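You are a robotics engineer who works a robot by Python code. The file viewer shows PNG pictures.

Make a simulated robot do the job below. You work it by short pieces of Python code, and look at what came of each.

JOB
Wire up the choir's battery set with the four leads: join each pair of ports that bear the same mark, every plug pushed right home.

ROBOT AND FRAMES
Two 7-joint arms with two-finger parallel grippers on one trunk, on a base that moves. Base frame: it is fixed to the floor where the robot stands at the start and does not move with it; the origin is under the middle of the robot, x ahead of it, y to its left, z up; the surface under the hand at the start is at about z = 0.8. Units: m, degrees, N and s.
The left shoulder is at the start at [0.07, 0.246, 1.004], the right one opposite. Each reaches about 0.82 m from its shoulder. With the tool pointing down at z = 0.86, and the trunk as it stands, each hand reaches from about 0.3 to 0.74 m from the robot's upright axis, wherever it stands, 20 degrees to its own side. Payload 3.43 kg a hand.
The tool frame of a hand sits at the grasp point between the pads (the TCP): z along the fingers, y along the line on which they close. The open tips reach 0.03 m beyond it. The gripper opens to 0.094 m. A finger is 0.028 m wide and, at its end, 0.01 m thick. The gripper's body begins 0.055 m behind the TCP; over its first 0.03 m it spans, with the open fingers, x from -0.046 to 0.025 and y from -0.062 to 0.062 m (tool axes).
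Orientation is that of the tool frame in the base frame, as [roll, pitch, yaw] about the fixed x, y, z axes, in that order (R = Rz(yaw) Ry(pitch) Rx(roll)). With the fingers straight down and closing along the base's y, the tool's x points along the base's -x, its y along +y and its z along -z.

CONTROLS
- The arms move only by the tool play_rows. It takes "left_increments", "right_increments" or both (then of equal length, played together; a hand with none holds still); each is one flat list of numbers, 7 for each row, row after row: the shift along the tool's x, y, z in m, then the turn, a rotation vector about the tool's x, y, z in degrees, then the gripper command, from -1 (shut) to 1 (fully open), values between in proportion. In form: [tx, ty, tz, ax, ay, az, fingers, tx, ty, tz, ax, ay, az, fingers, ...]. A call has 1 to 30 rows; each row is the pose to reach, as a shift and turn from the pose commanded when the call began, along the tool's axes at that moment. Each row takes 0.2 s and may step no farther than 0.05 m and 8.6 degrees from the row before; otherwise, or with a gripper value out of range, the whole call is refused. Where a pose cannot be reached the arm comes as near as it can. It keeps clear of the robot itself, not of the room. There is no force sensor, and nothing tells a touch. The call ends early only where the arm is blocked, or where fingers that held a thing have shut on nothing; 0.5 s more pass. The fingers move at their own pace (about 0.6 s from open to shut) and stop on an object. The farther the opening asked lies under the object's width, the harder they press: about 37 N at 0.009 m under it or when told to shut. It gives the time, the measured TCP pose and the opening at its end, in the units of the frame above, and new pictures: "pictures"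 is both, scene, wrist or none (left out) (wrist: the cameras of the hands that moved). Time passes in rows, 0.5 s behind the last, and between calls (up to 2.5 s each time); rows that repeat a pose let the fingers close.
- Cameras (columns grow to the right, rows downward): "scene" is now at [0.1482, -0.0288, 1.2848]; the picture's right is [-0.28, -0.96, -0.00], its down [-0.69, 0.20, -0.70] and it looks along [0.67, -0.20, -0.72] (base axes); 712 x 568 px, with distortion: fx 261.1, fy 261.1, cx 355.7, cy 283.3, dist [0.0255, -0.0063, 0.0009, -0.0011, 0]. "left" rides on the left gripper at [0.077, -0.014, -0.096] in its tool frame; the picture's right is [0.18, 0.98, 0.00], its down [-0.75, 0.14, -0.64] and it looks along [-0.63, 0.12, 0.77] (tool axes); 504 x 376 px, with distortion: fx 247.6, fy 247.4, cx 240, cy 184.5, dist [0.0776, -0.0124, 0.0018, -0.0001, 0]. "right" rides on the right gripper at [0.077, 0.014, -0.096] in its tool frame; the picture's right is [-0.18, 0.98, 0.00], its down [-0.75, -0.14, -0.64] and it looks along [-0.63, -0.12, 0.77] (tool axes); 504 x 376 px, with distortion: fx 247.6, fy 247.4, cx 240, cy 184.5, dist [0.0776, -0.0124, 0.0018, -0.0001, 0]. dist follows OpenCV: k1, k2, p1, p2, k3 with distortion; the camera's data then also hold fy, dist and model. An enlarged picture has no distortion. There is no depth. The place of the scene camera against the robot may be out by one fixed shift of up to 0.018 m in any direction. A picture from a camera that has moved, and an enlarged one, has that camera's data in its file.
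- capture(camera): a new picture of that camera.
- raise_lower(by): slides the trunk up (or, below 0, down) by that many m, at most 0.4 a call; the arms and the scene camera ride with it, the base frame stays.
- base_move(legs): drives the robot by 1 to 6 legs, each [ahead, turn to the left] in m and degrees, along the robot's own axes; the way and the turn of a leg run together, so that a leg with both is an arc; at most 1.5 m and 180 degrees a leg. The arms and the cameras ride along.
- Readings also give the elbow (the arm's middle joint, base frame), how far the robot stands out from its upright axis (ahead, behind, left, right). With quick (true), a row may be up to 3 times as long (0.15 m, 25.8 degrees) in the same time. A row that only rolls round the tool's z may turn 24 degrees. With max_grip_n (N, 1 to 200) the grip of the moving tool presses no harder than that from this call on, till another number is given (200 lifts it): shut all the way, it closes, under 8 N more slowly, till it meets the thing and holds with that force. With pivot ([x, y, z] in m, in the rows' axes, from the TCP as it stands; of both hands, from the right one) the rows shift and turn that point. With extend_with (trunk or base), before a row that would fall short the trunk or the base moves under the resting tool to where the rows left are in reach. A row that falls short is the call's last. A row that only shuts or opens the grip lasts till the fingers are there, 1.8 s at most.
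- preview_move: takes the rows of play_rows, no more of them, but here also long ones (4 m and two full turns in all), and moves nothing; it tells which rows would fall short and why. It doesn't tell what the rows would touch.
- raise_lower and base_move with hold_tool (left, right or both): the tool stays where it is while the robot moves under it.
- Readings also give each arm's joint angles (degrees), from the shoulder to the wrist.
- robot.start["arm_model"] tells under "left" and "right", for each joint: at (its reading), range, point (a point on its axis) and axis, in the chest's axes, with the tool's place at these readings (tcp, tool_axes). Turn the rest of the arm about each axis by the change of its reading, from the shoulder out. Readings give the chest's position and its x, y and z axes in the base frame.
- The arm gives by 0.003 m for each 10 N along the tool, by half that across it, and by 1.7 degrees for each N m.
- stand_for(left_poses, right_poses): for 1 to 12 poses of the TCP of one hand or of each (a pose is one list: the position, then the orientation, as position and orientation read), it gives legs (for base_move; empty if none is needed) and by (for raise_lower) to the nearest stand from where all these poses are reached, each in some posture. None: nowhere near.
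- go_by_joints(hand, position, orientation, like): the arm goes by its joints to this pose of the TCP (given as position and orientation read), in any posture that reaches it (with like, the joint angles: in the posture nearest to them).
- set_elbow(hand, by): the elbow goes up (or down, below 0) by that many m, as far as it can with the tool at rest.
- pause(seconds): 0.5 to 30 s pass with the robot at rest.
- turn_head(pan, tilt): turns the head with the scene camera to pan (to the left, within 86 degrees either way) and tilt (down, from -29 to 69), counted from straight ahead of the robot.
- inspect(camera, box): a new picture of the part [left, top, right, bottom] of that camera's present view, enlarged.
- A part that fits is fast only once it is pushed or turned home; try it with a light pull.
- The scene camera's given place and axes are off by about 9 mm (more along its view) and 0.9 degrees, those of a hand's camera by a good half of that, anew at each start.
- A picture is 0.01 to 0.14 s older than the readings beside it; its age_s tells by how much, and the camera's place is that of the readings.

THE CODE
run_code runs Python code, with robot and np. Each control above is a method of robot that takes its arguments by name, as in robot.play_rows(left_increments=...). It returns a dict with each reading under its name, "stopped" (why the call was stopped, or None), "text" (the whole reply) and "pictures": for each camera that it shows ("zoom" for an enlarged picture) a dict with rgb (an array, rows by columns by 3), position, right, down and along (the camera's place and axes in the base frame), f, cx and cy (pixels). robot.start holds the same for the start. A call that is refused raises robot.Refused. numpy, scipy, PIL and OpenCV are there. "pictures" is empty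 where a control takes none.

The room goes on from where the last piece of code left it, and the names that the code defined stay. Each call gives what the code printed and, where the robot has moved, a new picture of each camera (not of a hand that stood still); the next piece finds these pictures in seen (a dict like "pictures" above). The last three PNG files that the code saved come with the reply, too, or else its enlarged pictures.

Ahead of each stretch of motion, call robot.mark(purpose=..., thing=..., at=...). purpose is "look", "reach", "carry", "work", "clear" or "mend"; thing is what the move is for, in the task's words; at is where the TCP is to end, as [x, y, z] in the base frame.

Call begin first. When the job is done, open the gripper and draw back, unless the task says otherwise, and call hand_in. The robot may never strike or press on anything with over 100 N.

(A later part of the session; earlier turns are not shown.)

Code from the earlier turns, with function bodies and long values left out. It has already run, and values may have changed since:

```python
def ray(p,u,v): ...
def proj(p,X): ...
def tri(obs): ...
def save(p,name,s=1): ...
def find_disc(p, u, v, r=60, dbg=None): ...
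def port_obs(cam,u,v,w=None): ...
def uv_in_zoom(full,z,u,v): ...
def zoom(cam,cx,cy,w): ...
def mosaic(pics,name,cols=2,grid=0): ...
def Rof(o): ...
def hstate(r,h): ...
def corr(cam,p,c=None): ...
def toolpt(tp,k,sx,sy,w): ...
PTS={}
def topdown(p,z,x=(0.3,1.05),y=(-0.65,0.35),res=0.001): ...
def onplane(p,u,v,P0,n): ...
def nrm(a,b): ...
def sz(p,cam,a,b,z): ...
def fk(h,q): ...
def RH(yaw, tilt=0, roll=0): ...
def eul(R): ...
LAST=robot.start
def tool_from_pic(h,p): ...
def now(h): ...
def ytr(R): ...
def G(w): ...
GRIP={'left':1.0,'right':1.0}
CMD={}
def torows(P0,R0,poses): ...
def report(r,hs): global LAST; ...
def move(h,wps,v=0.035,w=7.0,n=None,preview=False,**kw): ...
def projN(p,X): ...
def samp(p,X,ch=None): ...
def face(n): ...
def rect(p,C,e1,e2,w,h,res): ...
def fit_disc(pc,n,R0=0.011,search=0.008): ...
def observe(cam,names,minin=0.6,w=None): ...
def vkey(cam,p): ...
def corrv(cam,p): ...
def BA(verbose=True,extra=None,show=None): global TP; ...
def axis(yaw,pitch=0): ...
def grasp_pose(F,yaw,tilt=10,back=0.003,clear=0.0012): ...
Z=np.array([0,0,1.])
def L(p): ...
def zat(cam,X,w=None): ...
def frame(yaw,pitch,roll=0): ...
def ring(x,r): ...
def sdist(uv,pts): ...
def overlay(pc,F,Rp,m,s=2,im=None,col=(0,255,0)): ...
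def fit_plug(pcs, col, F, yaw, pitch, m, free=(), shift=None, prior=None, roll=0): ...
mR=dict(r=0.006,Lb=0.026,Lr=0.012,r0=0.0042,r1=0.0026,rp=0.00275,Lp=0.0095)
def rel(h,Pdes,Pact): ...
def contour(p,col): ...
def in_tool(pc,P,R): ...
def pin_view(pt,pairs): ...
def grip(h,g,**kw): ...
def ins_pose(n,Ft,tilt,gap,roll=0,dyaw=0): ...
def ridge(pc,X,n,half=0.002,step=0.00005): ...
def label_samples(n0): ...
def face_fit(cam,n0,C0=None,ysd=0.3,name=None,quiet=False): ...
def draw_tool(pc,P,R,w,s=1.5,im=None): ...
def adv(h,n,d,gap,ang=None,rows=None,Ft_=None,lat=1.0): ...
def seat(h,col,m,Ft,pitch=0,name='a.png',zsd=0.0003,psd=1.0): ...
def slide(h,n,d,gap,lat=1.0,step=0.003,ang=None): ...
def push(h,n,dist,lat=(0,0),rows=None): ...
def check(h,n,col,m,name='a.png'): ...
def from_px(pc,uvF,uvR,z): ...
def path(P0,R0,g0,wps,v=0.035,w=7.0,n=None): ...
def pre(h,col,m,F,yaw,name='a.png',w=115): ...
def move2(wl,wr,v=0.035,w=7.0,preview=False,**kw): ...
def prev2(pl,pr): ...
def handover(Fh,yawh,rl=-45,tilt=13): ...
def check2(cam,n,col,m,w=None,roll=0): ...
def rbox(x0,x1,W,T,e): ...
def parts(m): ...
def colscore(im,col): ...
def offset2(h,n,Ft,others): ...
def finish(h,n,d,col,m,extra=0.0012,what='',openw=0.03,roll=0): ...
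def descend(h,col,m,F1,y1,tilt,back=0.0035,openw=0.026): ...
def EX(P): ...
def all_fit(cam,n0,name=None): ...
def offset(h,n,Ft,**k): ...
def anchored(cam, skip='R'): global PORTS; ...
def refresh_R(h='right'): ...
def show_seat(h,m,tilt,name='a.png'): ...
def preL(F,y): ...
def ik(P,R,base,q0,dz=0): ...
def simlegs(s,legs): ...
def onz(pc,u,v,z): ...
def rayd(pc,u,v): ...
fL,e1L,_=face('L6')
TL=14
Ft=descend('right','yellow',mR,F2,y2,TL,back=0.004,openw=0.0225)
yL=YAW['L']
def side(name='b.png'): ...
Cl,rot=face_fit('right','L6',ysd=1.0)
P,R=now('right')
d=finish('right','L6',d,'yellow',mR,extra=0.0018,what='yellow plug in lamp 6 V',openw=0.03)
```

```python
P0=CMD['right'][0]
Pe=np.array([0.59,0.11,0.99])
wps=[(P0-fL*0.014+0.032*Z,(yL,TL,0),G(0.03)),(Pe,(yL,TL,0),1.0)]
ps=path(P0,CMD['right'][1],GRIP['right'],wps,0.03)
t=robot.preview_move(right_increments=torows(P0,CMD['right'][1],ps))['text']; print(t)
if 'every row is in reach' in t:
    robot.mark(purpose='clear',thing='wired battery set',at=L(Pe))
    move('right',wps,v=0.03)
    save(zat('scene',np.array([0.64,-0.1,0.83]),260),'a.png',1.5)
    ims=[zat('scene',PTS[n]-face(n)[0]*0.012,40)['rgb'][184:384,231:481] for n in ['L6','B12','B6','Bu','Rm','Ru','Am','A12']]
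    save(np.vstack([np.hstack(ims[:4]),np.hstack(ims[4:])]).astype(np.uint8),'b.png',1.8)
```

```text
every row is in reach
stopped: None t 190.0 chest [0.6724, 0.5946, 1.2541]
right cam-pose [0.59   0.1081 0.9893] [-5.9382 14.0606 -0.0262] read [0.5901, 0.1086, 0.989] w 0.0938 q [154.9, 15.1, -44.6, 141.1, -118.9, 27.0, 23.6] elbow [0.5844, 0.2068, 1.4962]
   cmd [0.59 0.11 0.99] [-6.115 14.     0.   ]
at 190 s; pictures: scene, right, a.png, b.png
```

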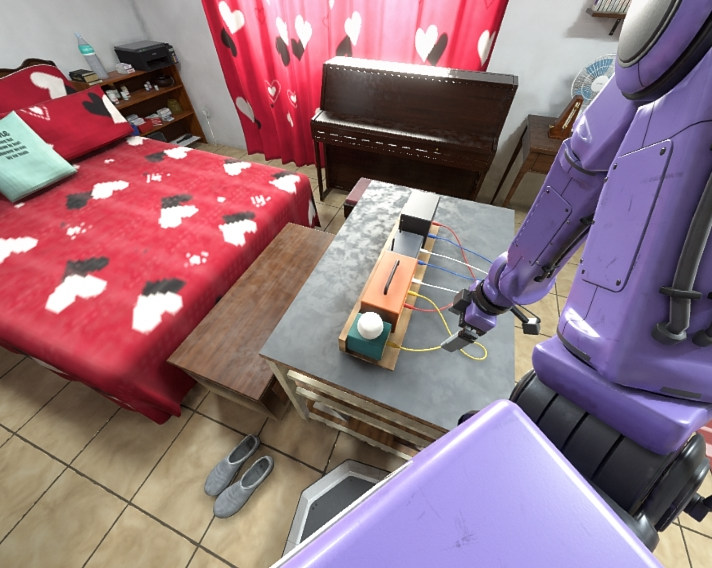

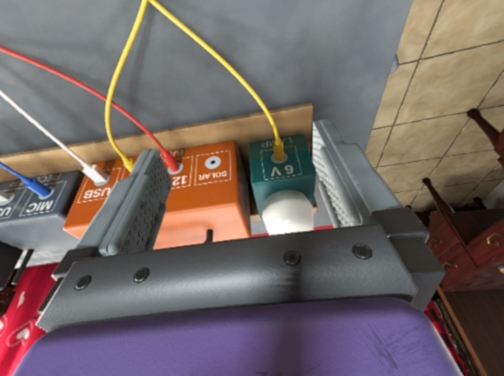

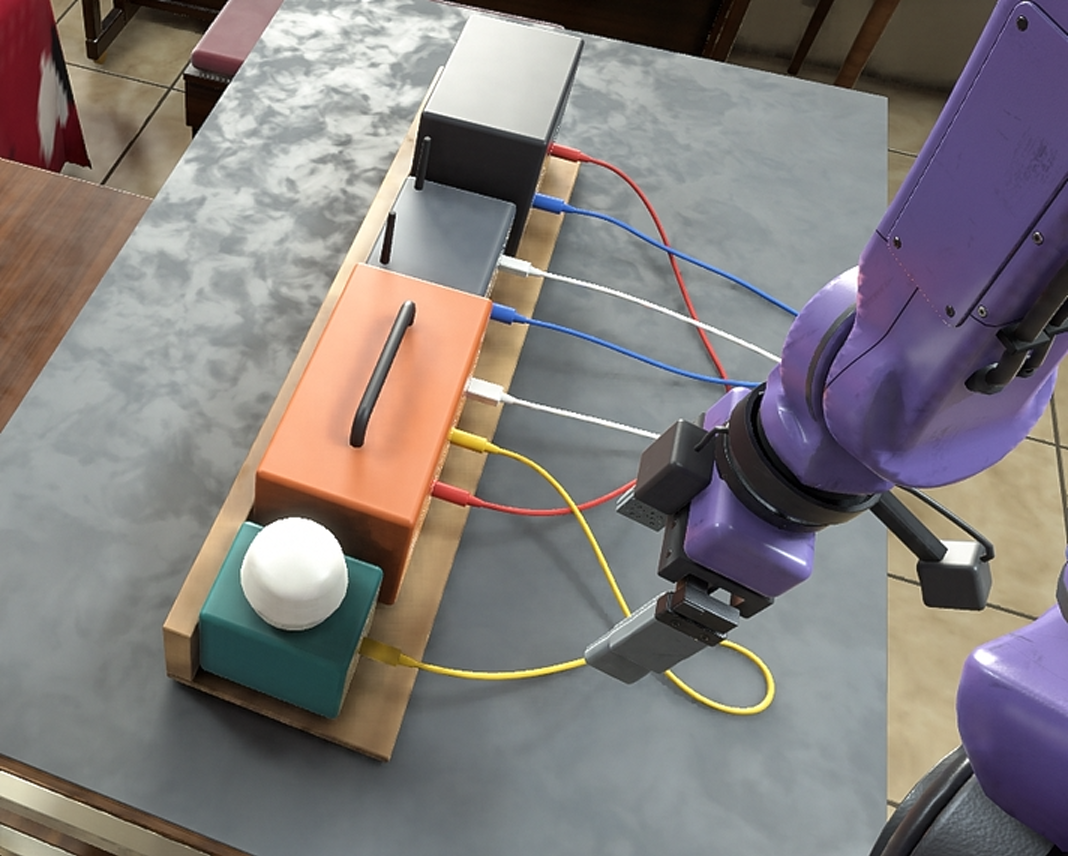

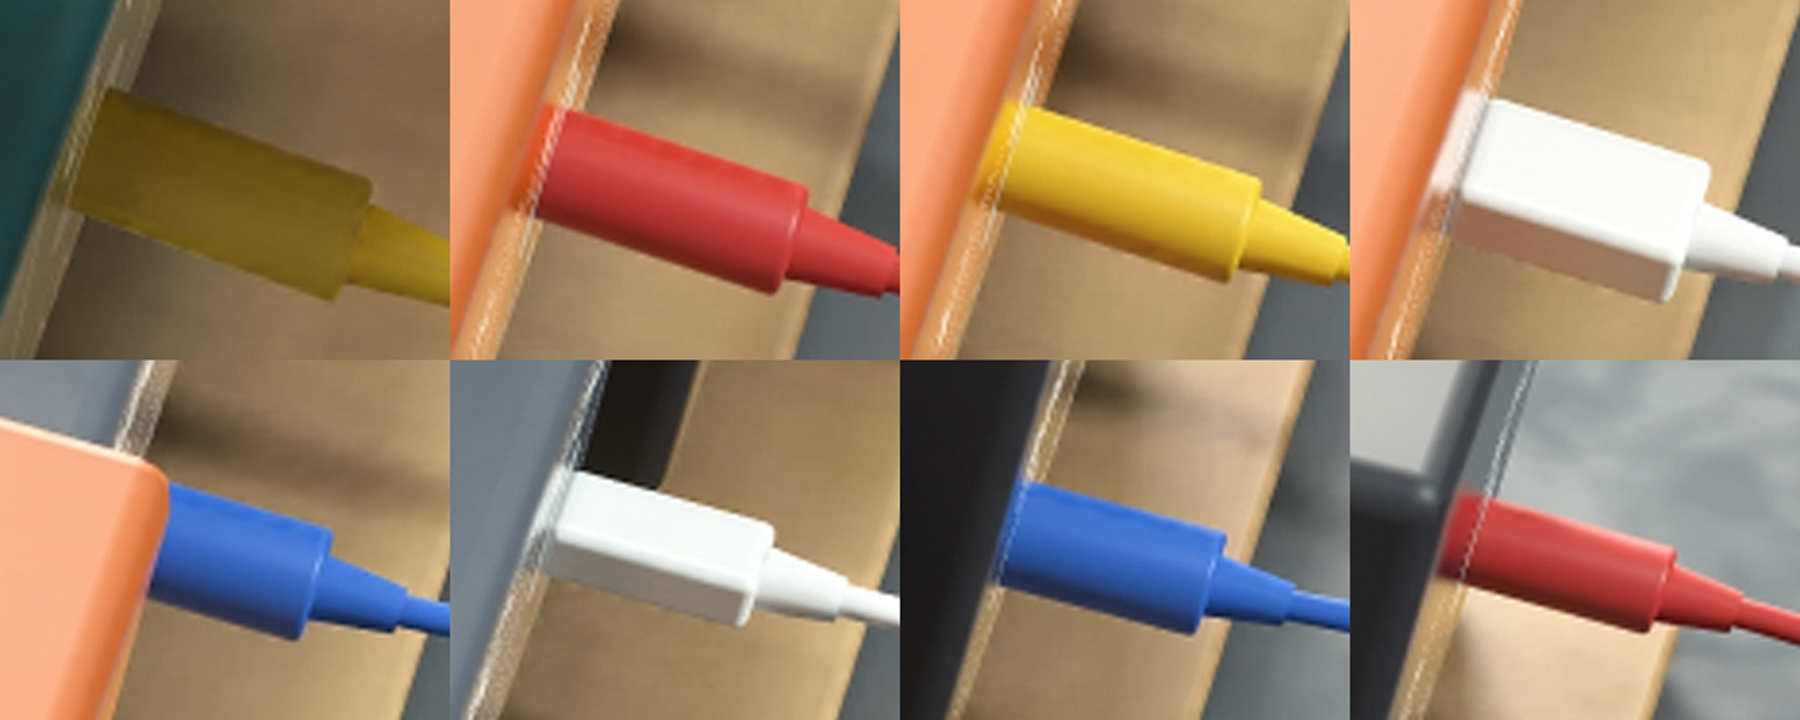

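```python
save(zoom('right',48,188,84),'a.png',2)
save(zoom('right',110,178,90),'b.png',2)
print({k:LAST[k] for k in LAST if 'open' in k or 'position' in k})
```

```text
{'left_position': [1.122, 0.498, 1.2981], 'right_position': [0.5901, 0.1086, 0.989], 'chest position': [0.6724, 0.5946, 1.2541]}
at 190 s; pictures: a.png, b.png
```

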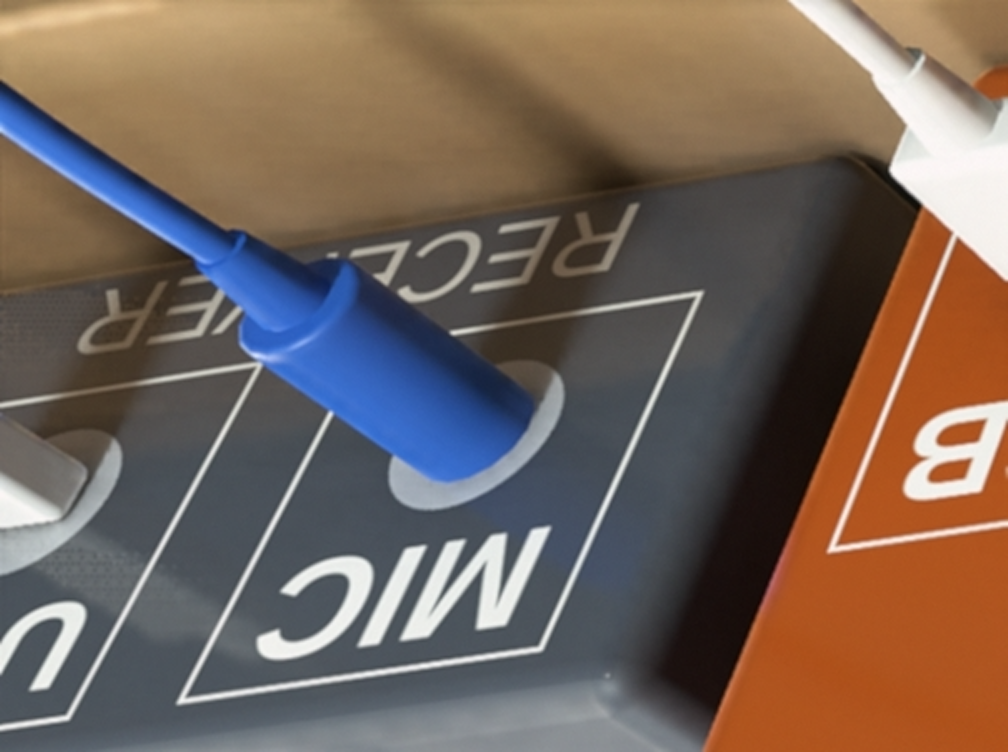

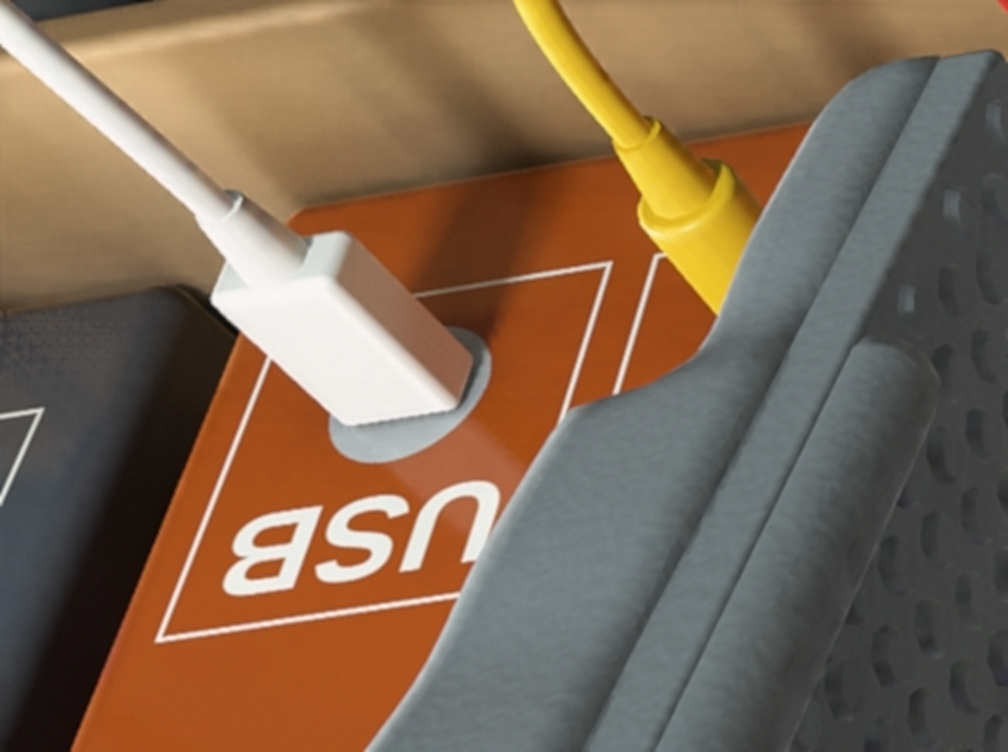

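Request:
hand_in()

```text
Handed in.
```

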